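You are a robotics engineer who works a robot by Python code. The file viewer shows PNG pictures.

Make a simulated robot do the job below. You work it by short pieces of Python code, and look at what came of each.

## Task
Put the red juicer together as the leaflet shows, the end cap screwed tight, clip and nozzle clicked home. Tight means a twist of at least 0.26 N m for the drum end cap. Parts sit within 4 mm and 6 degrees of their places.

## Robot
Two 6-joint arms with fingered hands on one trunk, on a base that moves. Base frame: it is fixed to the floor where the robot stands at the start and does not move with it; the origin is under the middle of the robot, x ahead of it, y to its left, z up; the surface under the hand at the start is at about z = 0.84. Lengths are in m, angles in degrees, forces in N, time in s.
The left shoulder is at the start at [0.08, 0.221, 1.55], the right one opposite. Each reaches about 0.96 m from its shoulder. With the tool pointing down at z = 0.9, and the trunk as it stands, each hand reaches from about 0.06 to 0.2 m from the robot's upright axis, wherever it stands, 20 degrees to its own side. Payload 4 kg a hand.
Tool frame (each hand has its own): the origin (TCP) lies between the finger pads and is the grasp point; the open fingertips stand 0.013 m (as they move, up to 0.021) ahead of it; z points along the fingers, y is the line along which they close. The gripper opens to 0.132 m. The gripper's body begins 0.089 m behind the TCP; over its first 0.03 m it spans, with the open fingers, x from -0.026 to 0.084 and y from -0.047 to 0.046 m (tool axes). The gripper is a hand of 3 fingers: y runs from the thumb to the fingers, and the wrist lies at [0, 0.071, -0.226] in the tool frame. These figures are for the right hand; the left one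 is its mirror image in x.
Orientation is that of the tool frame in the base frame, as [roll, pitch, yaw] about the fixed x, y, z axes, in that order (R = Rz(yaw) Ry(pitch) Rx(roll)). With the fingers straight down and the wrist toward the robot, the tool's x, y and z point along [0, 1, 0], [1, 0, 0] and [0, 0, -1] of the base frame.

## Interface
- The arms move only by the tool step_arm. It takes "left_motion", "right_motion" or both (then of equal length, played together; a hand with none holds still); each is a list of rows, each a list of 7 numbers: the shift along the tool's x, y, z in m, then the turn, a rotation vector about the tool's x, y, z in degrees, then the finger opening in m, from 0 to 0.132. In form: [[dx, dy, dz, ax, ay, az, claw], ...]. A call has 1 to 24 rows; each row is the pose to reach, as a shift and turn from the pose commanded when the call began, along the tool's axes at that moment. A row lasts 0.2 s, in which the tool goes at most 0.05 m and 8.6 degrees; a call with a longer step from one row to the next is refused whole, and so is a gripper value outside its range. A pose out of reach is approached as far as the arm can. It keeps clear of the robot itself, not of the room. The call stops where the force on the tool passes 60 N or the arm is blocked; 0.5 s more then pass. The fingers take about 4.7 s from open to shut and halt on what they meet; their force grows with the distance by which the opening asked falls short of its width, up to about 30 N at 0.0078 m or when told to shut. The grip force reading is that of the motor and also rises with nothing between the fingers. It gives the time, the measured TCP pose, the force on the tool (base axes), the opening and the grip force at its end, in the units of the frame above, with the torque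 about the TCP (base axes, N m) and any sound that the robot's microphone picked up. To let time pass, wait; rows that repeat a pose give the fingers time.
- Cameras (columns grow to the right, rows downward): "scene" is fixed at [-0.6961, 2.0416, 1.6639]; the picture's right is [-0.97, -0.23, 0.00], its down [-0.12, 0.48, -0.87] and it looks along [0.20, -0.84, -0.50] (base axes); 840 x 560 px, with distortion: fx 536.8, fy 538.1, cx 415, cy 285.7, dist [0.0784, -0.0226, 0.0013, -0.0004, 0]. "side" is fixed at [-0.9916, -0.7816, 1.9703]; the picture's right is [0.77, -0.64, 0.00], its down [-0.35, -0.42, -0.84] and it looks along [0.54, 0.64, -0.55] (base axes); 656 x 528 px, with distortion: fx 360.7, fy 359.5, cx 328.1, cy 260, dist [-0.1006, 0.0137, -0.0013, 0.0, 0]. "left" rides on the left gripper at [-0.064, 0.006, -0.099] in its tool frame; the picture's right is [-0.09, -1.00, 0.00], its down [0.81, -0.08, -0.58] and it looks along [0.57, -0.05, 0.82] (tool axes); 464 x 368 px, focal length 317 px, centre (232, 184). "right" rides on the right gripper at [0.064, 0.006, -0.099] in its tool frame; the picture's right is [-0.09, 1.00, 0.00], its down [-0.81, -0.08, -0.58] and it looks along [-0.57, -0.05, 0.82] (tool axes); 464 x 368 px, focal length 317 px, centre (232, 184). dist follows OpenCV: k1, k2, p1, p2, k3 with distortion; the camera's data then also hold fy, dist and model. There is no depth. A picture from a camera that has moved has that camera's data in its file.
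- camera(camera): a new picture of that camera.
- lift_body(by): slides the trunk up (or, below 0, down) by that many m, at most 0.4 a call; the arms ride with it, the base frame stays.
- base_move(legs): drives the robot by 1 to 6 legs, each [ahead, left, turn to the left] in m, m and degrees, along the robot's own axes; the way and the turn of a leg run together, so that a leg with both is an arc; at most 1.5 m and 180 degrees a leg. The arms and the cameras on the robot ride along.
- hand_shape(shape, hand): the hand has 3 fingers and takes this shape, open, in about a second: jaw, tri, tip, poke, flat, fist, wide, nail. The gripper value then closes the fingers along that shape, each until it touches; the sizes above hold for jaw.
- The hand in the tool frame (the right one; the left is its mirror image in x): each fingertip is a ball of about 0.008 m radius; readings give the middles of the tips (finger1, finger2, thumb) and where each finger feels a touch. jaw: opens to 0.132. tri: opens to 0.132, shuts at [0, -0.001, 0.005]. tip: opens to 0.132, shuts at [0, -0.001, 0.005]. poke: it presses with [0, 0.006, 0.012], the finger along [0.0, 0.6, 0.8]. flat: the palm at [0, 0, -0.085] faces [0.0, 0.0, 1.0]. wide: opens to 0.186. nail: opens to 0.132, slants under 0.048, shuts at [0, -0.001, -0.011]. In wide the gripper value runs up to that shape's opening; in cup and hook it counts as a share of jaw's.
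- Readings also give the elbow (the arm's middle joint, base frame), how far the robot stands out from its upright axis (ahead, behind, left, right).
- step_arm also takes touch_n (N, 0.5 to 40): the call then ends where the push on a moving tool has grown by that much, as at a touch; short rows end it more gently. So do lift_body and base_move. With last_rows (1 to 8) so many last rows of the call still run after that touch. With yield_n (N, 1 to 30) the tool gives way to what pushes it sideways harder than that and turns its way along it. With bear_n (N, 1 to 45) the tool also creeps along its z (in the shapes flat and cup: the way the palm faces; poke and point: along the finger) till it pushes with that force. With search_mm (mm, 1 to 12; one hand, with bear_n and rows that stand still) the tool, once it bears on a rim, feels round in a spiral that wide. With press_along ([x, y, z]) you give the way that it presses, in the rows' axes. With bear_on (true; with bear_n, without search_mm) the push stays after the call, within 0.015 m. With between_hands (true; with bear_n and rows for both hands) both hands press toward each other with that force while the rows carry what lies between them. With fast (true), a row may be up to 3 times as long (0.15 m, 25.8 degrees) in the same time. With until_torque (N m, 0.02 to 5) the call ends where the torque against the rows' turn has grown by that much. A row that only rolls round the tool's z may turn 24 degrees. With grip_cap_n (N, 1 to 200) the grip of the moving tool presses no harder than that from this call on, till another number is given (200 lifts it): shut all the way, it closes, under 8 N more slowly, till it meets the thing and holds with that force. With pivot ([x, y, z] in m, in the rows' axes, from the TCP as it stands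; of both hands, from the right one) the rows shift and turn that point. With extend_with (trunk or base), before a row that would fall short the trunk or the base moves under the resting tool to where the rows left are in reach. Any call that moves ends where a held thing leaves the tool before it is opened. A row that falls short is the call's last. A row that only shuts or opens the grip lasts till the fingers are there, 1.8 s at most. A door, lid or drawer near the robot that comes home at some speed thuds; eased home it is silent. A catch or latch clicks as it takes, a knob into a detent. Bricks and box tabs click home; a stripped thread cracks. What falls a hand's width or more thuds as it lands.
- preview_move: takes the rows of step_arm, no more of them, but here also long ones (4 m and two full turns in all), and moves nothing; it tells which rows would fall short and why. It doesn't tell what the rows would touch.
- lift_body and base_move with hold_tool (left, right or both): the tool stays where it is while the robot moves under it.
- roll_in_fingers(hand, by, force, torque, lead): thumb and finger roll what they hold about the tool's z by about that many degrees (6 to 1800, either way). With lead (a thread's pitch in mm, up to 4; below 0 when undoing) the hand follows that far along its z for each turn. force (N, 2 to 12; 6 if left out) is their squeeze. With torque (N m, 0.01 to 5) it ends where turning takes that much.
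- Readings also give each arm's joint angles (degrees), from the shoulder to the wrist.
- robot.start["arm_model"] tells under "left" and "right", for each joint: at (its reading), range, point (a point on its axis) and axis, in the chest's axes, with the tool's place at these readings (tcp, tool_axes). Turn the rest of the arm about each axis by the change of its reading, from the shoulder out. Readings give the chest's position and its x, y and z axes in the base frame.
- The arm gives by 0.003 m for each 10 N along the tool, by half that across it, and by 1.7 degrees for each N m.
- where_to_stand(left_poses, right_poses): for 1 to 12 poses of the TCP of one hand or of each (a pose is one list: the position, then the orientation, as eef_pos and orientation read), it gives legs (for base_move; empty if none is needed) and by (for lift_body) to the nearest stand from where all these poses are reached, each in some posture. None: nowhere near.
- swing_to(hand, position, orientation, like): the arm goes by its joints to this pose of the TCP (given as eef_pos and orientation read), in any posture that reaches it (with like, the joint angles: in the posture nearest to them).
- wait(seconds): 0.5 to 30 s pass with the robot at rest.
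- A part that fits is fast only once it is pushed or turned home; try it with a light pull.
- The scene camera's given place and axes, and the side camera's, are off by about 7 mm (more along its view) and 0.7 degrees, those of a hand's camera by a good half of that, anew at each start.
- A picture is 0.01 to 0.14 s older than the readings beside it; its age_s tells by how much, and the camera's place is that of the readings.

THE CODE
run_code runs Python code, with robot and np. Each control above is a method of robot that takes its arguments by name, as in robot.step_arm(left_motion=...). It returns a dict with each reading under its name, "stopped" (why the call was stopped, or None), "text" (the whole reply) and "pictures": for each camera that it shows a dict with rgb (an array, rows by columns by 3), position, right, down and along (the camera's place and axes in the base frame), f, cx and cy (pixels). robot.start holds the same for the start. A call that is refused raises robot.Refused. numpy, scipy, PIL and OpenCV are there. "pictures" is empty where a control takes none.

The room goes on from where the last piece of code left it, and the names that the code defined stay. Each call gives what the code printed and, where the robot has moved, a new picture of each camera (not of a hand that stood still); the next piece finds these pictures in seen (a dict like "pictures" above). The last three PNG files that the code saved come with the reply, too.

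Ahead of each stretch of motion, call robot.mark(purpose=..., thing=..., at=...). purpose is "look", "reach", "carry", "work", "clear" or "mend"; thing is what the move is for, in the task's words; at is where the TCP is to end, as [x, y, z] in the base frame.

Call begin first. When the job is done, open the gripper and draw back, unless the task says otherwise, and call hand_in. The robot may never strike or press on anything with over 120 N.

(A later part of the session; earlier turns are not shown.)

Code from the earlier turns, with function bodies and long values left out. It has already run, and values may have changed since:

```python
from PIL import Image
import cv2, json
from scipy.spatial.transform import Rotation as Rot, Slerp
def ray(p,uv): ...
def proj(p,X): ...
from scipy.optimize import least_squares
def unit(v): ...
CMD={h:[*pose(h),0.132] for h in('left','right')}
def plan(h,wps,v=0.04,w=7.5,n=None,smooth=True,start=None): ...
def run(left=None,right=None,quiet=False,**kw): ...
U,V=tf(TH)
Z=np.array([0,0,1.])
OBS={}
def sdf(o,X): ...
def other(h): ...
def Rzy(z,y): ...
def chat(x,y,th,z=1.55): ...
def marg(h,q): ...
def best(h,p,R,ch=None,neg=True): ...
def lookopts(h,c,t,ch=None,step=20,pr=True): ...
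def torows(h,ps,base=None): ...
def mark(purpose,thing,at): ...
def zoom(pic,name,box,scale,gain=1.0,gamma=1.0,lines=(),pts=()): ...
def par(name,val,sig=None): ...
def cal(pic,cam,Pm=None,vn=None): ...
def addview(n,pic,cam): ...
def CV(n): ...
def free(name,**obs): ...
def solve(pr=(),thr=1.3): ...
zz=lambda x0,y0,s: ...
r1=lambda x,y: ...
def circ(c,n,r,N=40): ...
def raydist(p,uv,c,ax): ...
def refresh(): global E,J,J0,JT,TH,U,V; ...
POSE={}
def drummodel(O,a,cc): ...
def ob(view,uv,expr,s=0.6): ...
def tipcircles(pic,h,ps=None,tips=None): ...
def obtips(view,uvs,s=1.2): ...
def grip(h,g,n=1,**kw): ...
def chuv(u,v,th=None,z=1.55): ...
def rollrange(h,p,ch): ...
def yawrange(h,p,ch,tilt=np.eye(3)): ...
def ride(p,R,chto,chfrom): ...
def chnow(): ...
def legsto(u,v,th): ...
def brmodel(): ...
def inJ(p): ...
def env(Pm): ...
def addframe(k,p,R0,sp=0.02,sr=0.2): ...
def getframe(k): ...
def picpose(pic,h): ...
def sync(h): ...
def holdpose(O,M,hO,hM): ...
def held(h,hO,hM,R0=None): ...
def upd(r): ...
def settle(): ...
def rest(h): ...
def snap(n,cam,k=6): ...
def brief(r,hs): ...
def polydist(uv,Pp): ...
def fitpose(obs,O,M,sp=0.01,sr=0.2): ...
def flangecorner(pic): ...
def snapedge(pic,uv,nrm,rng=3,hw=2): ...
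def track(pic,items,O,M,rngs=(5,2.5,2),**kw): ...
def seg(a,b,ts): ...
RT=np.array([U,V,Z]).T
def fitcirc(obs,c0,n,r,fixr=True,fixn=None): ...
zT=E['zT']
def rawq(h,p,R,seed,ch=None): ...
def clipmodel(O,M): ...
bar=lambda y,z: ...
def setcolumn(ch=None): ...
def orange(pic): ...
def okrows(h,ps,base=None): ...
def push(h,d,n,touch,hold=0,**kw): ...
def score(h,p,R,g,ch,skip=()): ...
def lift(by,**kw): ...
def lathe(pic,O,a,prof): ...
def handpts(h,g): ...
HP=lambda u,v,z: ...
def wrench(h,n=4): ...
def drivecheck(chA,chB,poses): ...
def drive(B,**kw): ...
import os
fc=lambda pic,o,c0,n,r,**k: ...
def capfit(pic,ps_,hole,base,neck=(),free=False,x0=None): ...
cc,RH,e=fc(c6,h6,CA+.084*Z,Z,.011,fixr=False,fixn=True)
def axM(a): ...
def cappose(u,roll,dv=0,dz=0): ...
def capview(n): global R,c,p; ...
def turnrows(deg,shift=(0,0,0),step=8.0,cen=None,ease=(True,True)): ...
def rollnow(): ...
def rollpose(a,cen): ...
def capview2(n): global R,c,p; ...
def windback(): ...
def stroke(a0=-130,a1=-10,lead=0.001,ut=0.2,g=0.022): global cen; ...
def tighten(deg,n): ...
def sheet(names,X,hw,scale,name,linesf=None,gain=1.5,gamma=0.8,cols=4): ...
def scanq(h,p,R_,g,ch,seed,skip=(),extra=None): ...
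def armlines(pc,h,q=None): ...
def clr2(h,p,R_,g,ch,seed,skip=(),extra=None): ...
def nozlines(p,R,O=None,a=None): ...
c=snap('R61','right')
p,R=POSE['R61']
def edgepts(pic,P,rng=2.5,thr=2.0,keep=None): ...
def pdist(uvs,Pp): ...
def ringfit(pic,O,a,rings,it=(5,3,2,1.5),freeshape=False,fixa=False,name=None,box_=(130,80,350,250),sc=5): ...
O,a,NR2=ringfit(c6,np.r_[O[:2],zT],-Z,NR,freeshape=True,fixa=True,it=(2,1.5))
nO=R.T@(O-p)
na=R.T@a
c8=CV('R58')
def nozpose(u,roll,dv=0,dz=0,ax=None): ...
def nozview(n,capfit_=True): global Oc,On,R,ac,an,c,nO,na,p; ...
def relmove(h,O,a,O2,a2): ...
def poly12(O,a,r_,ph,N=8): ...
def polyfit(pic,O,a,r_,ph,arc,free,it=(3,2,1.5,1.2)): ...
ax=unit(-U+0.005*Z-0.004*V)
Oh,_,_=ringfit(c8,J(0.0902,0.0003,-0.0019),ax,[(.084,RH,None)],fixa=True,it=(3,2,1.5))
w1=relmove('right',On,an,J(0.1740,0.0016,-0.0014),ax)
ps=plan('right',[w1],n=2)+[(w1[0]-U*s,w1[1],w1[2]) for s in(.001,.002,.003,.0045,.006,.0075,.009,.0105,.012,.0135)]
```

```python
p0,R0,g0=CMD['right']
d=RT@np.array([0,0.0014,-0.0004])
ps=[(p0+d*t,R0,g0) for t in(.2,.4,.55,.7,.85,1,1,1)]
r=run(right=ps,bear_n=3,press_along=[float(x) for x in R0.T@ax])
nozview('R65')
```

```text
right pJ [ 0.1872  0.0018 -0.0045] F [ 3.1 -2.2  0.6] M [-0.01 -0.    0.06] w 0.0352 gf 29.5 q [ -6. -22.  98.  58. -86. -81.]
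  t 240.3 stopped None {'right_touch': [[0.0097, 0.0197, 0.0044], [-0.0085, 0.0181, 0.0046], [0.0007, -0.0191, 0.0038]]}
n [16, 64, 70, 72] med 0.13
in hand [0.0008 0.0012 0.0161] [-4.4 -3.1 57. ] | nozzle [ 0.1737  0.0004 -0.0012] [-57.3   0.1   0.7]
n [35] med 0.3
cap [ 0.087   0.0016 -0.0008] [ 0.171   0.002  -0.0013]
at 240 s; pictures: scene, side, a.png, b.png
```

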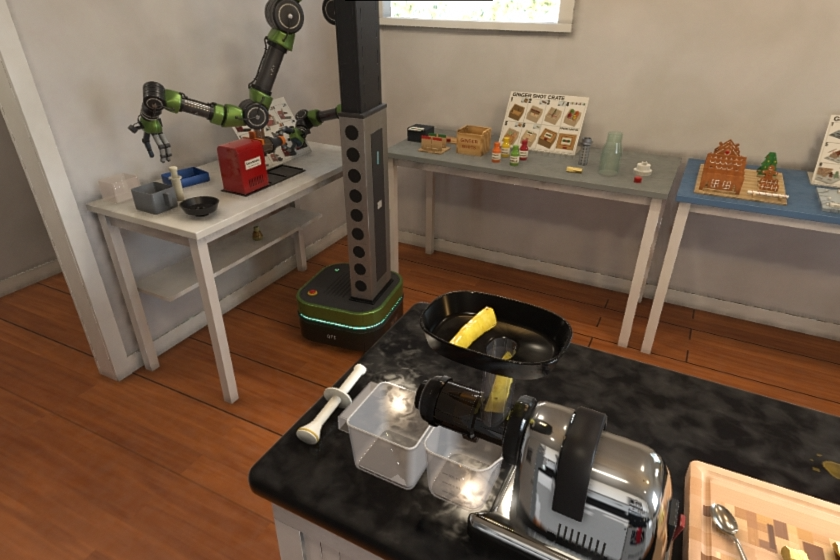

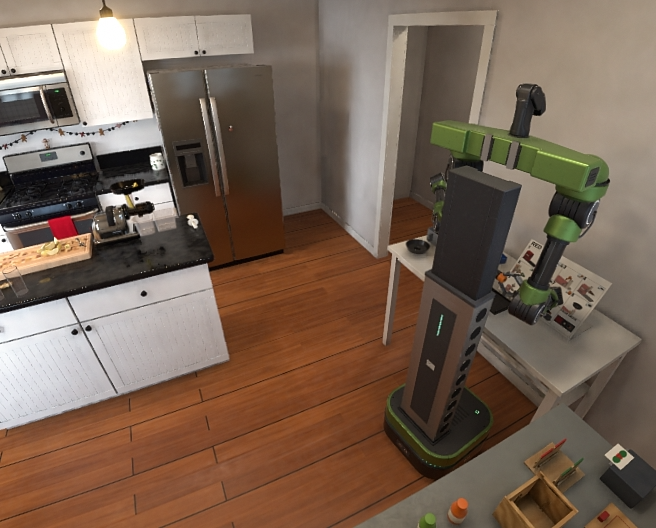

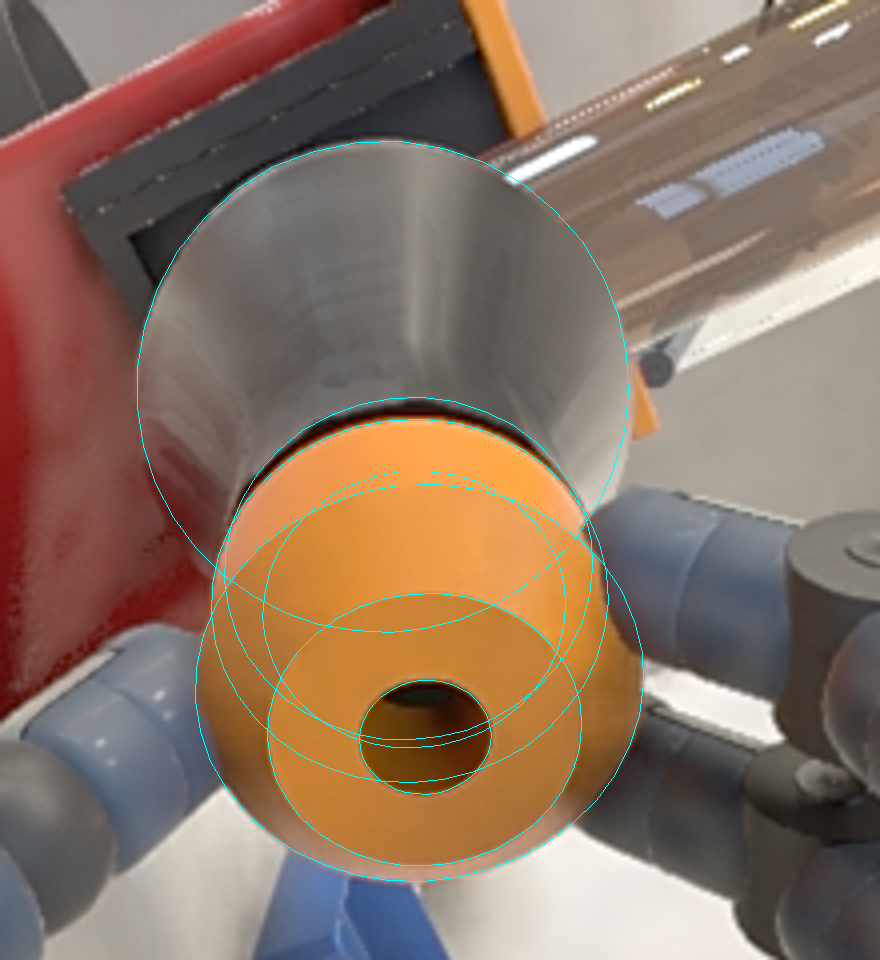

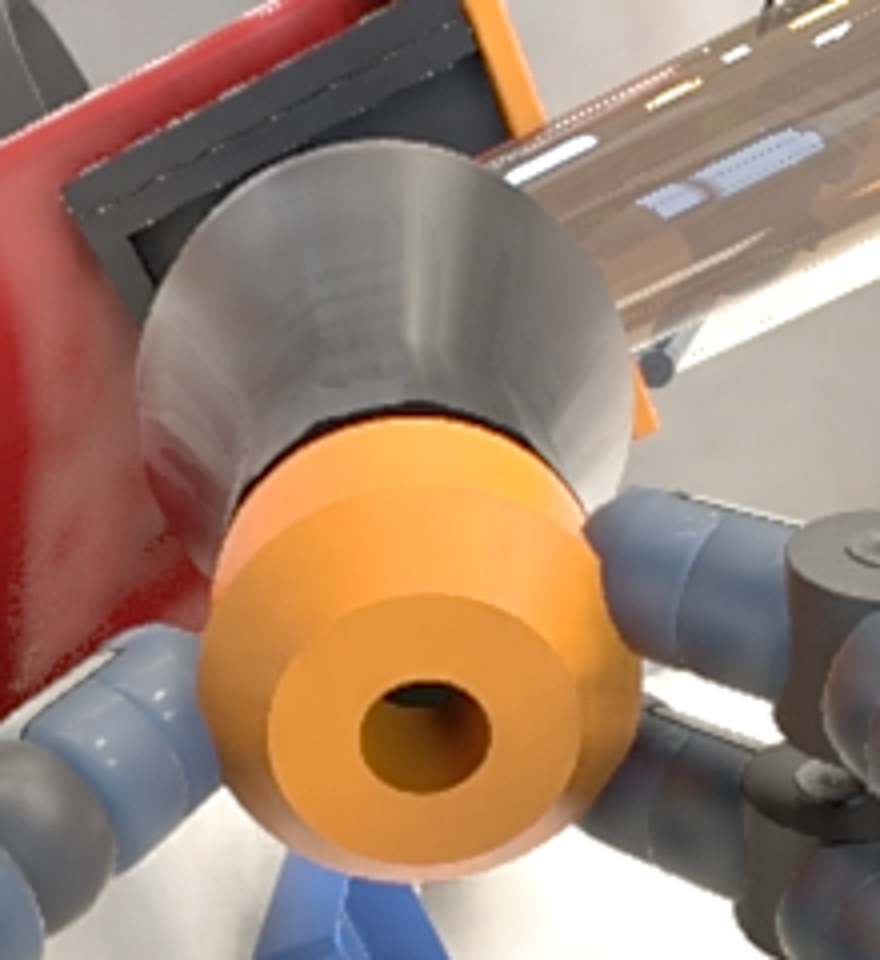

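```python
p0,R0,g0=CMD['right']
d=RT@np.array([0,-0.0008,0.0002])
ps=[(p0+d*t,R0,g0) for t in(.5,1,1,1,1,1,1)]
r=run(right=ps,bear_n=9,press_along=[float(x) for x in R0.T@ax])
nozview('R66')
```

```text
right pJ [ 0.1856  0.0021 -0.0043] F [ 6.6 -1.6  0.1] M [0.   0.02 0.1 ] w 0.0355 gf 30.6 q [ -7. -22.  98.  58. -86. -80.]
  t 241.9 stopped None {'right_touch': [[0.0101, 0.0202, 0.0029], [-0.0096, 0.018, 0.0042], [0.0008, -0.0187, 0.0038]]}
n [16, 62, 71, 72] med 0.13
in hand [0.0011 0.0013 0.0159] [-3.  -2.5 57.2] | nozzle [ 0.1716  0.0022 -0.002 ] [-57.3  -0.9   1.9]
n [36] med 0.4
cap [ 0.0871  0.0035 -0.0017] [ 0.1711  0.0039 -0.0021]
at 242 s; pictures: scene, side, a.png, b.png
```

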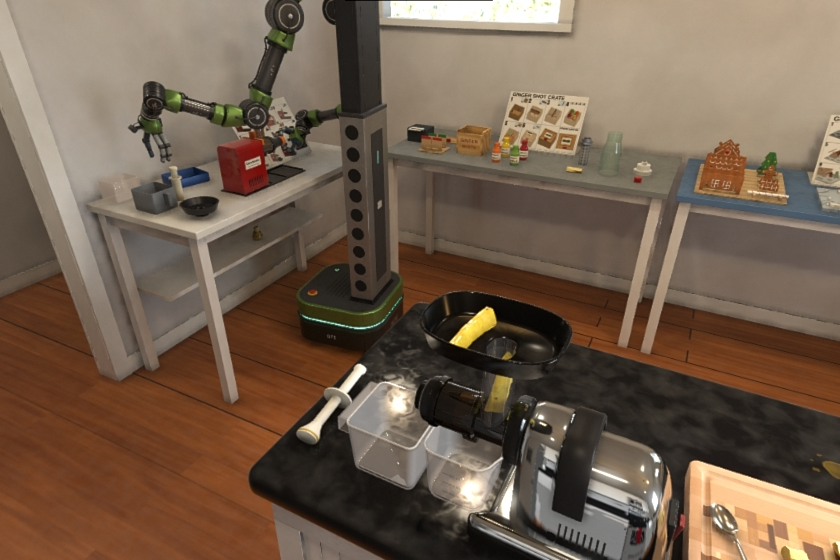

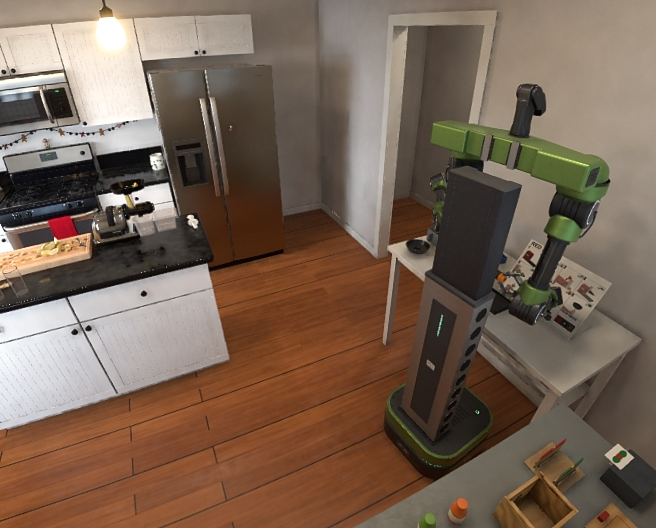

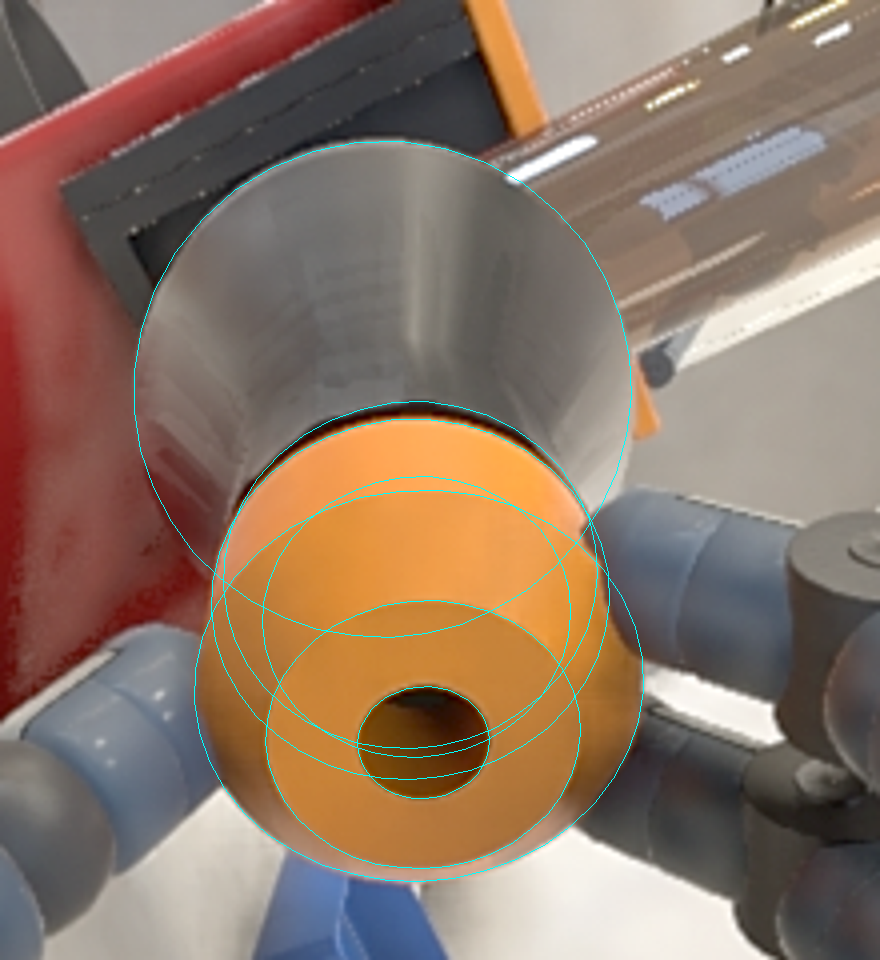

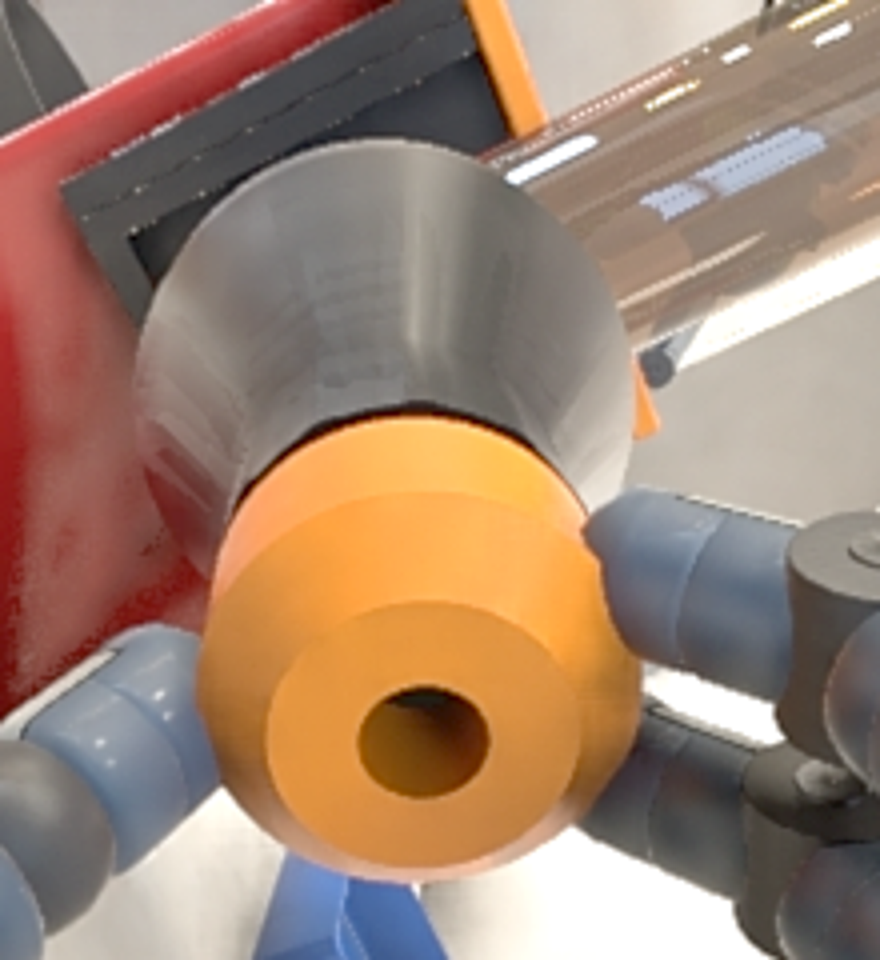

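```python
F,M=wrench('right',4);print('nozzle centre from TCP',RT.T@(On-p))
Oh,_,rg=ringfit(c8,J(0.0897,0.0004,-0.0024),ax,[(.084,RH,None),(.084,.0152,0.3),(.082,.0168,0.3)],fixa=True,freeshape=True,it=(3,2,1.5),name='c.png',box_=(175,90,290,195),sc=8);print(inJ(Oh-ax*.084),rg)
c2=CV('R62')
zoom(c2,'a.png',(215,160,262,202),16,gain=2.5,gamma=.7,lines=[circ(J(u+.010,v,-0.0017),ax,rg[1][1],120) for u,v in((.162,.0016),(.168,.0004))])
zoom(c,'b.png',(215,160,262,202),16,gain=4,gamma=.7)
```

```text
F [ 6.69 -1.7  -0.25] M [0.019 0.028 0.065]
nozzle centre from TCP [-0.0156 -0.0014  0.003 ]
n [72, 28, 26] med 0.12
[ 0.1737  0.0008 -0.0027] [[np.float64(0.08399998830969917), np.float64(0.011032159810225388), None], [np.float64(0.08437429124140686), np.float64(0.015372097474158441), 0.3], [np.float64(0.08324524703246235), np.float64(0.017140059079021438), 0.3]]
at 244 s; pictures: scene, side, c.png, a.png, b.png
```

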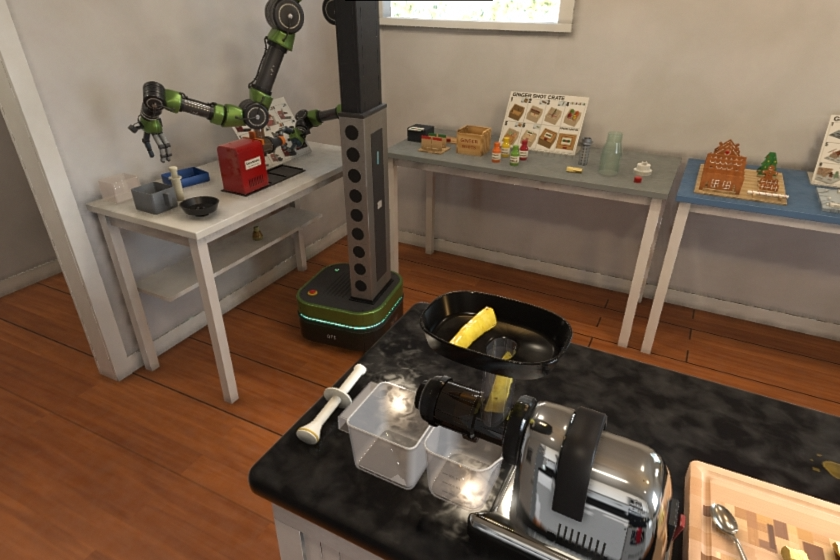

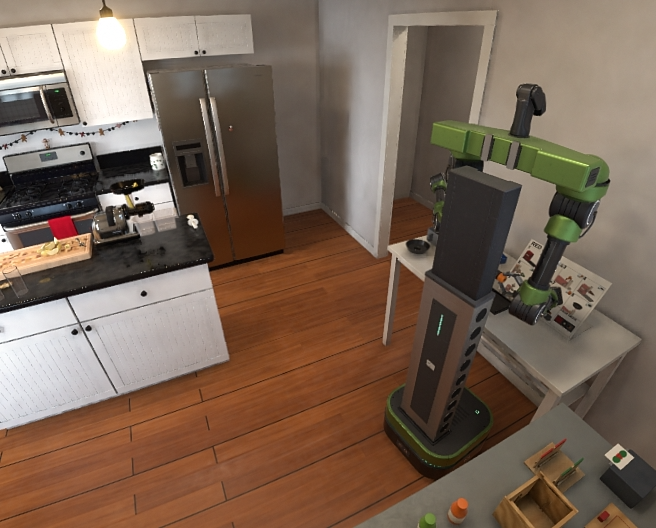

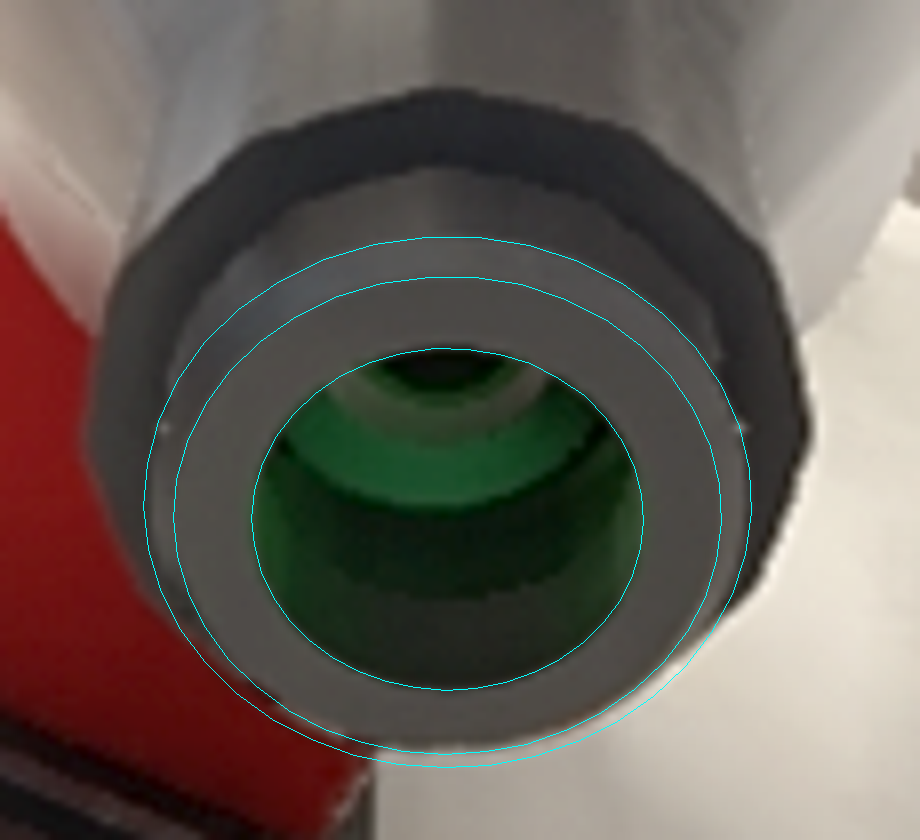

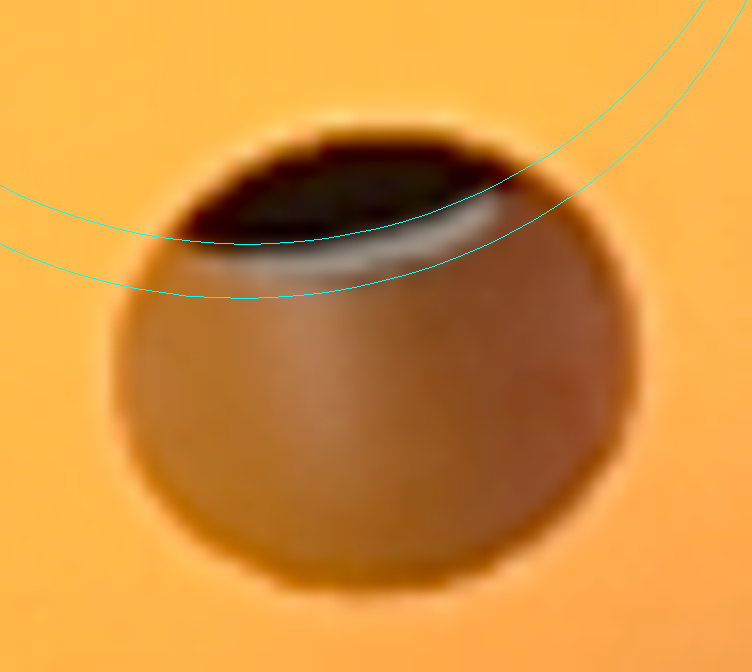

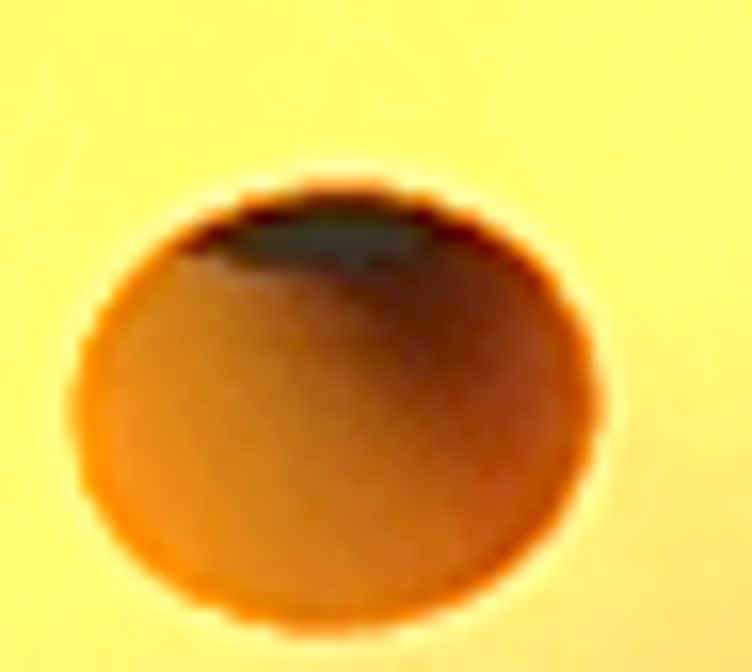

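```python
def cast(pic,uvs,keys):
    o=pic['position'];D=np.array([ray(pic,uv)[1] for uv in uvs]);D/=np.linalg.norm(D,axis=1)[:,None];t=np.full(len(D),0.03)
    for i in range(120):
        d=np.array([sdf(OBS[k],o+D*t[:,None]) for k in keys]);t=np.minimum(t+np.maximum(d.min(0)-0.002,0),3)
    return o+D*(t+0.002)[:,None],[keys[j] if tt<1.0 else None for j,tt in zip(d.argmin(0),t)]
def register(pa,pb,mask,keys,use):
    ga,gb=[cv2.cvtColor(x['rgb'],cv2.COLOR_RGB2GRAY) for x in(pa,pb)];gb=np.clip(gb*(ga.mean()/gb.mean()),0,255).astype(np.uint8)
    f0=cv2.goodFeaturesToTrack(ga,200,0.01,6,mask=mask)[:,0];X,kk=cast(pa,f0+.5,keys);ok=np.array([k in use for k in kk]);f0,X=f0[ok],X[ok];kk=np.array(kk)[ok]
    g=(proj(pb,X)-.5).astype(np.float32);f1,st,er=cv2.calcOpticalFlowPyrLK(ga,gb,f0,g.copy(),winSize=(11,11),maxLevel=1,flags=cv2.OPTFLOW_USE_INITIAL_FLOW)
    ok=(st[:,0]==1)&(np.linalg.norm(f1-g,axis=1)<6)&(f1[:,1]>5);X,f1,kk=X[ok],f1[ok]+.5,kk[ok]
    def mv(x):
        q=dict(pb);q['position']=pb['position']+x[:3];Q=Rot.from_rotvec(x[3:]).as_matrix()
        for k in('right','down','along'): q[k]=Q@pb[k]
        return q,Q
    s=least_squares(lambda x:(proj(mv(x)[0],X)-f1).ravel(),np.zeros(6),x_scale=.001,loss='soft_l1',f_scale=.2);q,Q=mv(s.x)
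    e=np.linalg.norm(s.fun.reshape(-1,2),axis=1);print({k:(int((kk==k).sum()),round(float(np.median(e[kk==k])),2)) for k in set(kk)},(RT.T@s.x[:3]).round(4),np.degrees(s.x[3:]).round(2))
    return lambda P:q['position']+Q@(P-pb['position'])
mask=np.full((368,464),255,np.uint8)
cv2.fillPoly(mask,[np.array([(0,220),(170,140),(185,95),(280,95),(380,110),(464,160),(464,368),(335,368),(325,250),(270,230),(190,230),(105,300),(110,368),(0,368)])],0)
keys=['motor','bracket','chute','clip','capd','leaflet','table','blue']
for n in('R62','R63','R64','R65','R66'):
    pc=CV(n);p_,R_=POSE[n];O_,a_,_=ringfit(pc,p_+R_@nO,R_@na,NR2,it=(5,3,2,1.5))
    T=register(c2,pc,mask,keys,('motor','bracket','chute','leaflet','table','blue'));print(n,'nozzle in R62 frame',inJ(T(O_)))
```

```text
n [16, 65, 71, 72] med 0.13
{'blue': (3, 0.0), 'chute': (24, 0.0), 'leaflet': (65, 0.0), 'motor': (13, 0.0), 'bracket': (9, 0.0), 'table': (5, 0.0)} [0. 0. 0.] [0. 0. 0.]
R62 nozzle in R62 frame [ 0.1854  0.0011 -0.0015]
n [16, 65, 71, 72] med 0.13
{'blue': (3, 1.06), 'chute': (20, 1.78), 'leaflet': (42, 0.25), 'motor': (11, 1.89), 'bracket': (8, 1.78), 'table': (5, 0.4)} [ 0.0006 -0.0013  0.0006] [ 0.04 -0.02  0.1 ]
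R63 nozzle in R62 frame [ 0.1739 -0.0002 -0.0014]
n [16, 64, 71, 72] med 0.13
{'blue': (3, 2.01), 'chute': (17, 0.56), 'leaflet': (62, 0.24), 'motor': (4, 2.96), 'bracket': (4, 1.67), 'table': (3, 1.15)} [ 0.0003  0.0003 -0.0014] [ 0.02 -0.16 -0.01]
R64 nozzle in R62 frame [ 0.1736  0.0003 -0.0021]
n [16, 64, 70, 72] med 0.13
{'blue': (3, 1.61), 'chute': (17, 0.8), 'leaflet': (63, 0.28), 'motor': (8, 4.27), 'bracket': (2, 3.09), 'table': (3, 1.15)} [-0.0001  0.0003 -0.0008] [ 0.01 -0.19  0.01]
R65 nozzle in R62 frame [ 0.1736  0.0007 -0.0017]
n [16, 62, 71, 72] med 0.13
{'blue': (2, 2.13), 'chute': (16, 0.58), 'leaflet': (53, 0.33), 'motor': (8, 3.33), 'bracket': (3, 0.72), 'table': (3, 0.39)} [ 0.0015 -0.0011 -0.0006] [ 0.06 -0.23  0.17]
R66 nozzle in R62 frame [ 0.1729  0.0008 -0.0022]
at 244 s; pictures: none, as the robot has not moved
```

```python
for n in('R63','R64','R65','R66'):
    pc=CV(n);p_,R_=POSE[n];O_,a_,_=ringfit(pc,p_+R_@nO,R_@na,NR2,it=(5,3,2,1.5))
    for use in (('motor','bracket','chute'),('leaflet','blue')):
        T=register(c2,pc,mask,keys,use);print('   ',n,'nozzle in R62 frame',inJ(T(O_)))
ims=[]
for n in('R62','R63','R66'):
    zoom(CV(n),'/tmp/t.png',(0,0,400,220),3,gain=2,gamma=.7,lines=list(brmodel())+[circ(J(0.05,0,0.1135),Z,0.0213)]);ims.append(np.array(Image.open('/tmp/t.png')))
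os.remove('/tmp/t.png');Image.fromarray(np.vstack(ims)).save('a.png')
```

```text
n [16, 65, 71, 72] med 0.13
{'motor': (11, 0.49), 'bracket': (8, 1.86), 'chute': (20, 0.52)} [ 0.0069 -0.0093 -0.0019] [ 0.47  0.09 -1.47]
    R63 nozzle in R62 frame [ 0.1815 -0.0048 -0.0034]
{'blue': (3, 0.77), 'leaflet': (42, 0.18)} [-0.0006 -0.0019  0.0006] [-0.12 -0.06 -0.16]
    R63 nozzle in R62 frame [ 0.1729 -0.0002 -0.0017]
n [16, 64, 71, 72] med 0.13
{'motor': (4, 1.63), 'bracket': (4, 1.56), 'chute': (17, 0.53)} [ 0.004  -0.0003 -0.003 ] [ 0.13 -0.28 -0.01]
    R64 nozzle in R62 frame [ 0.1773 -0.0002 -0.0034]
{'blue': (3, 1.07), 'leaflet': (62, 0.25)} [-0.0007 -0.0008 -0.0004] [-0.13 -0.02 -0.31]
    R64 nozzle in R62 frame [ 0.173  -0.0002 -0.0016]
n [16, 64, 70, 72] med 0.13
{'motor': (8, 1.48), 'bracket': (2, 5.05), 'chute': (17, 0.47)} [ 0.0032 -0.0022  0.0019] [-0.77  0.11 -0.44]
    R65 nozzle in R62 frame [ 0.1776 -0.0009 -0.0009]
{'blue': (3, 0.46), 'leaflet': (63, 0.22)} [-0.0016 -0.0009  0.0003] [-0.19 -0.03 -0.37]
    R65 nozzle in R62 frame [ 0.1726  0.0003 -0.0011]
n [16, 62, 71, 72] med 0.13
{'motor': (8, 2.14), 'bracket': (3, 1.8), 'chute': (16, 0.51)} [ 0.0037 -0.0038  0.0001] [-0.15  0.02 -0.33]
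    R66 nozzle in R62 frame [ 0.1756 -0.0008 -0.0023]
{'blue': (2, 0.62), 'leaflet': (53, 0.23)} [-0.0006 -0.0029  0.0009] [-0.2  -0.03 -0.39]
    R66 nozzle in R62 frame [ 0.1714  0.0002 -0.0015]
at 244 s; pictures: a.png
```

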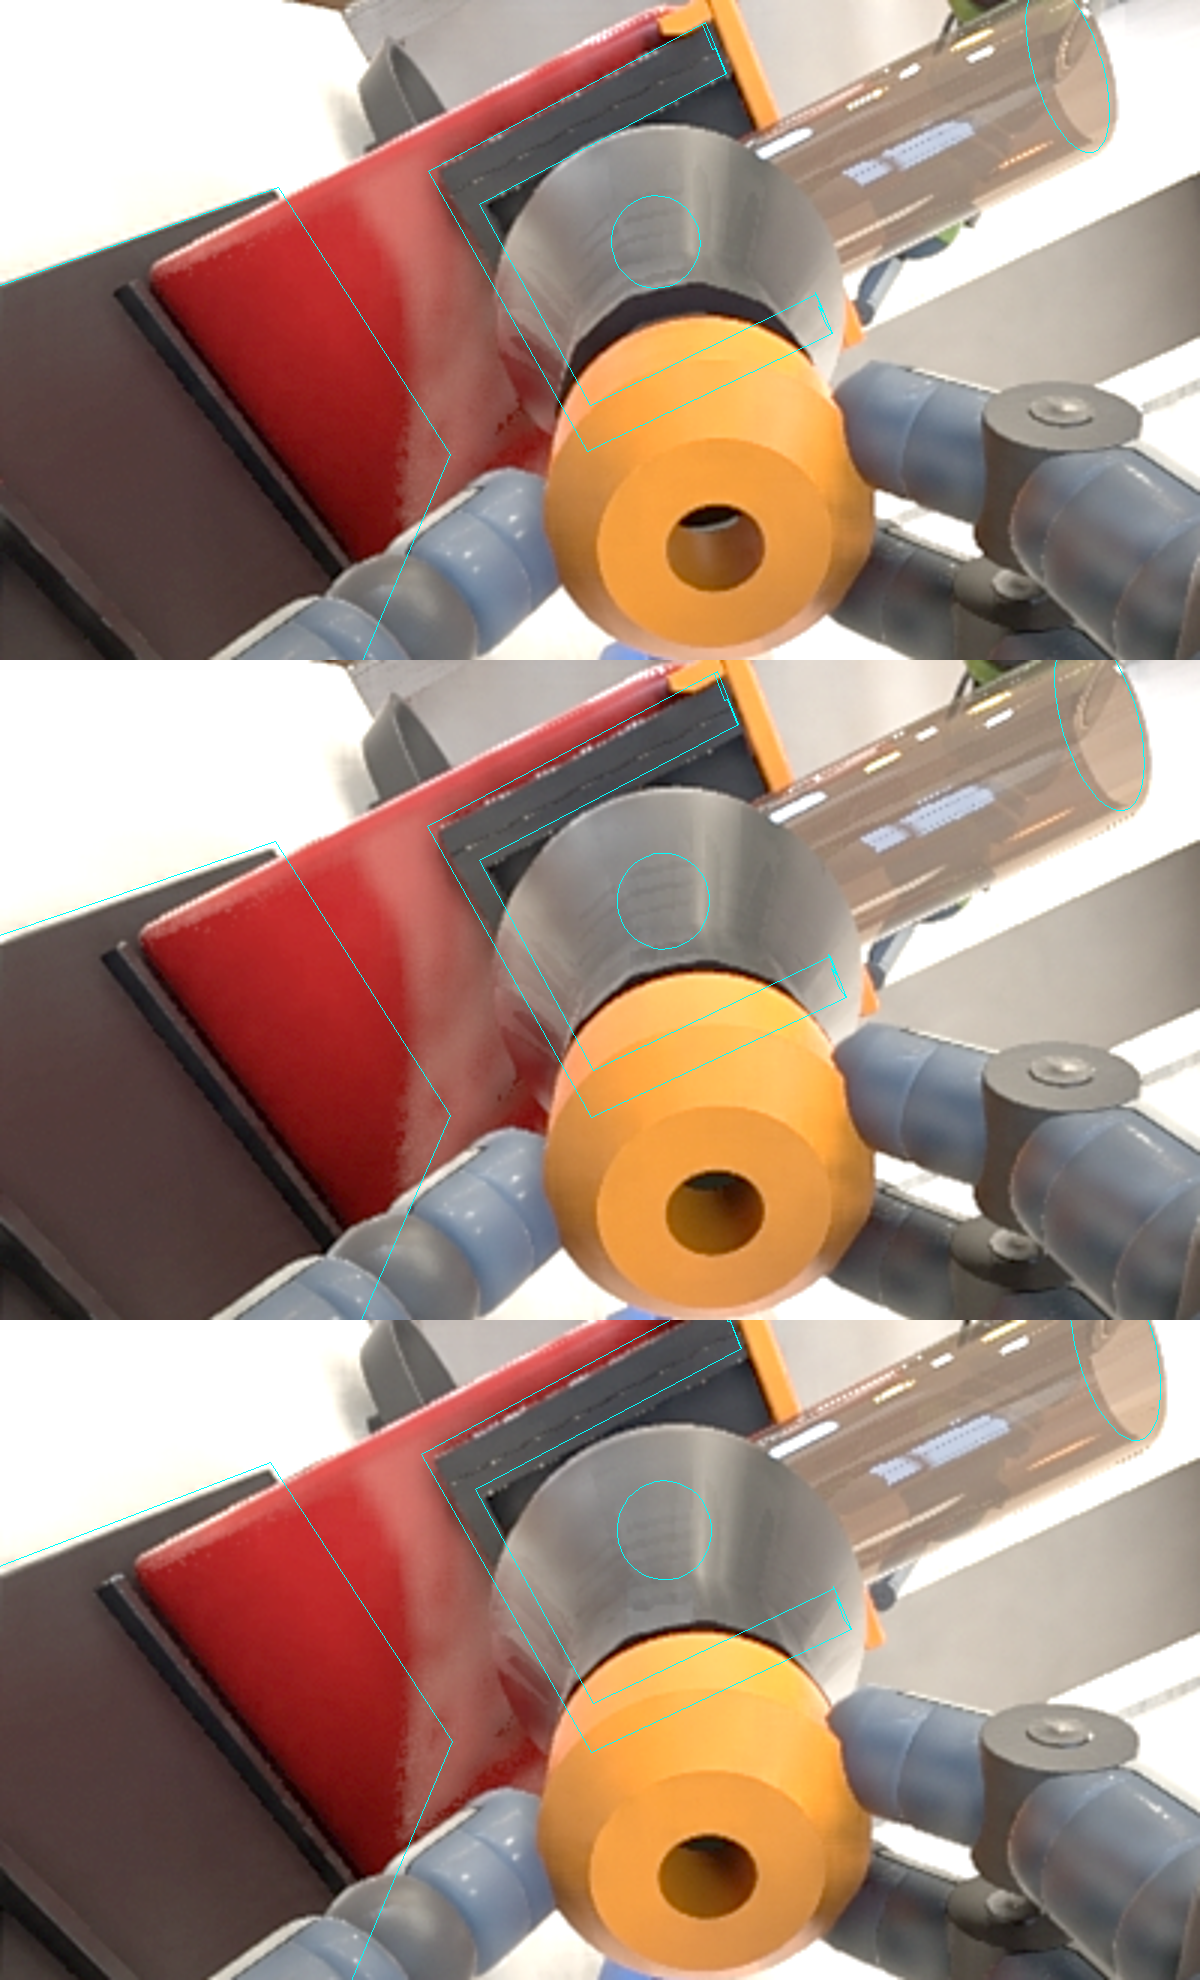

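```python
p0,R0,g0=CMD['right']
w1=relmove('right',On,an,On+RT@np.array([0,-0.0005,0]),unit(ax+0.3*(an-ax)))
ps=[(w1[0]-U*s,w1[1],g0) for s in(.0005,.0015,.0025,.0035,.0045,.005,.005,.005)]
r=run(right=ps)
nozview('R67');T=register(c2,c,mask,keys,('leaflet','blue'));print(inJ(T(On)))
```

```text
right pJ [ 0.183   0.0029 -0.0044] F [9.  0.4 2.4] M [-0.02  0.11  0.02] w 0.0358 gf 30.1 q [ -8. -22.  99.  57. -84. -78.]
  t 245.6 stopped None {'right_touch': [[0.0104, 0.0199, 0.0031], [-0.0095, 0.018, 0.0036], [0.0011, -0.0191, 0.0034]], 'heard': 'snap'}
n [16, 63, 69, 72] med 0.13
in hand [0.0009 0.0015 0.0158] [-3.7 -2.3 57.1] | nozzle [ 0.1678  0.0012 -0.0012] [-57.3   0.3   0.9]
n [34] med 0.32
cap [ 0.0872  0.0026 -0.0006] [ 0.1712  0.003  -0.001 ]
{'blue': (3, 0.62), 'leaflet': (45, 0.28)} [-0.0027 -0.0026  0.0002] [-0.43 -0.03 -0.66]
[ 0.166   0.0001 -0.0017]
at 246 s; pictures: scene, right, side, a.png, b.png
```

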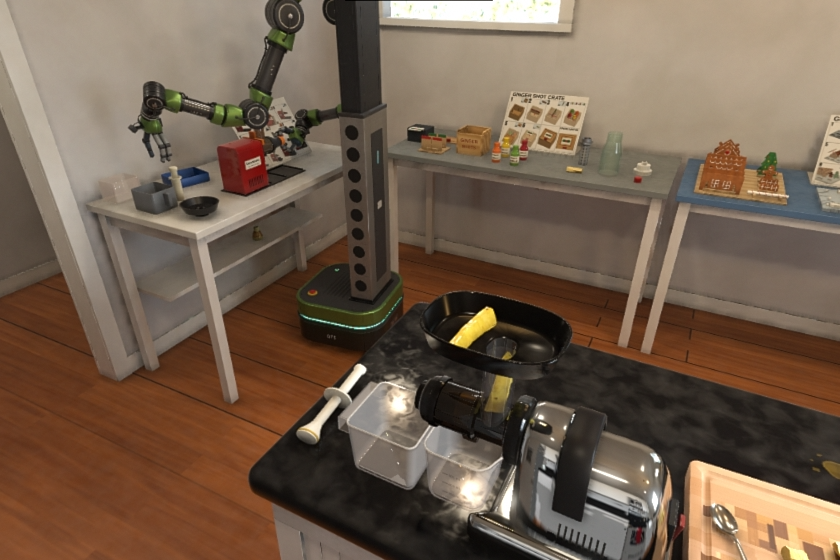

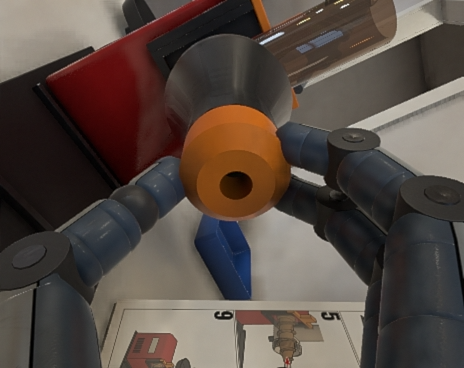

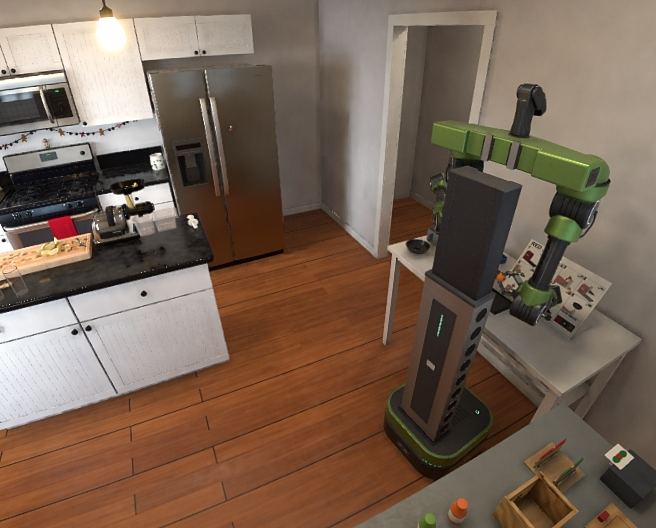

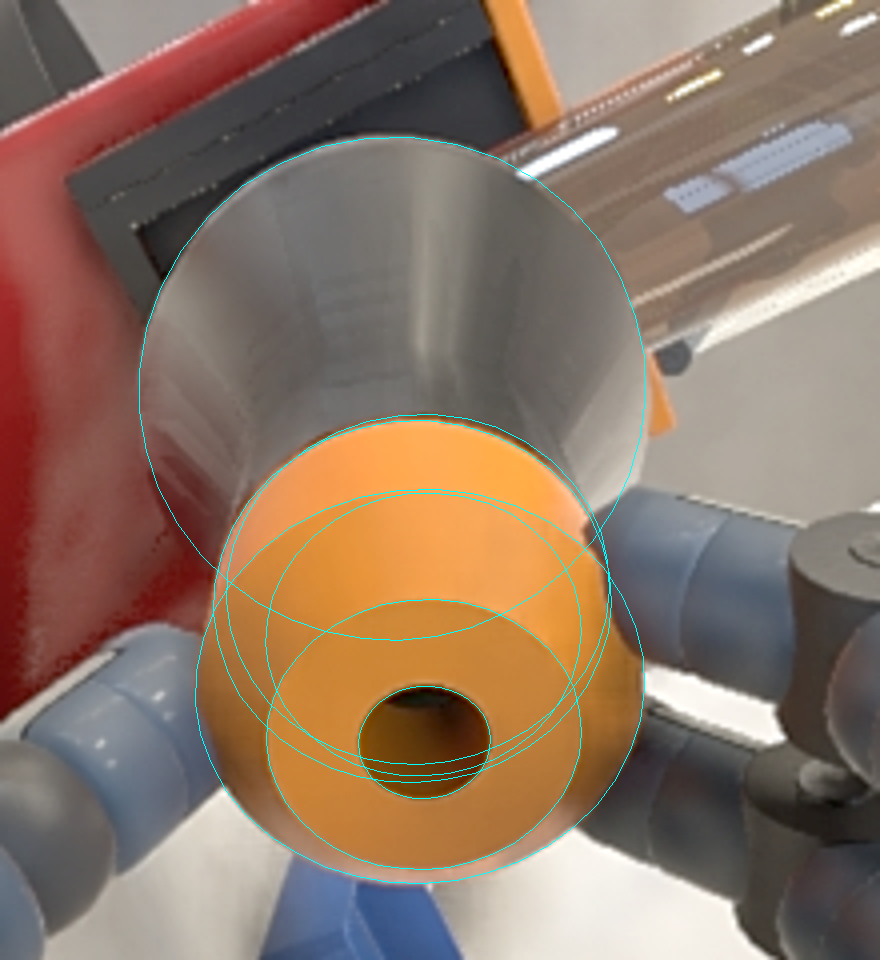

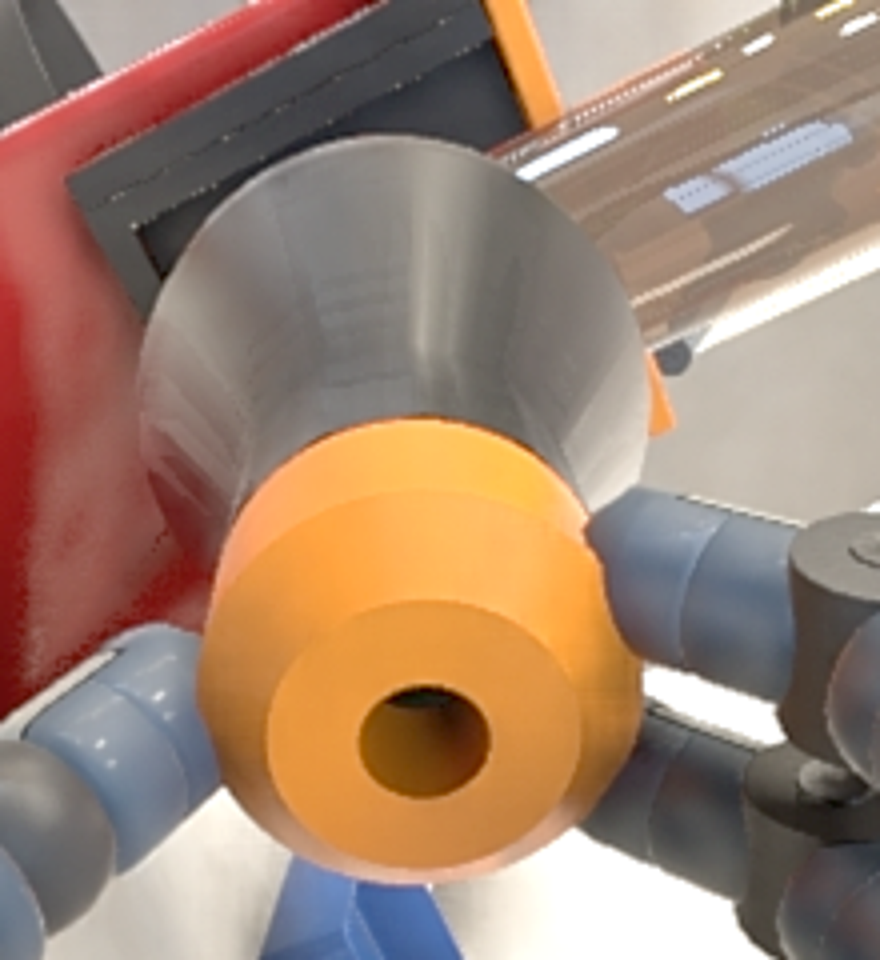

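```python
p0,R0,g0=CMD['right']
d=RT@np.array([0.0046,0,0.0005])
r=run(right=[(p0+d*t,R0,g0) for t in(.5,1,1,1,1)])
Fu=(RT.T@r['right_mean force'])[0]
if Fu>-1.5:
    p0=CMD['right'][0];k=max((9-Fu)/4.6,1.8);r=run(right=[(p0+U*(Fu+2.5)/k*0.001,R0,g0)]*4)
```

```text
right pJ [ 0.1831  0.0032 -0.0043] F [ 1.   0.  -1.4] M [-0.    0.01  0.  ] w 0.0358 gf 21.1 q [ -8. -22.  99.  57. -85. -79.]
  t 246.7 stopped None {'right_touch': [[0.0101, 0.0206, 0.0025], [-0.0086, 0.0179, 0.0039], [0.0024, -0.0196, 0.004]]}
right pJ [ 0.1834  0.0033 -0.0038] F [-2.8 -0.4 -1.4] M [ 0.02 -0.01  0.03] w 0.0353 gf 30.4 q [ -7. -22. 100.  57. -85. -79.]
  t 247.6 stopped None {'right_touch': [[0.0099, 0.0202, 0.0037], [-0.0087, 0.0164, 0.0047], [0.0016, -0.0189, 0.0045]]}
at 248 s; pictures: scene, side
```

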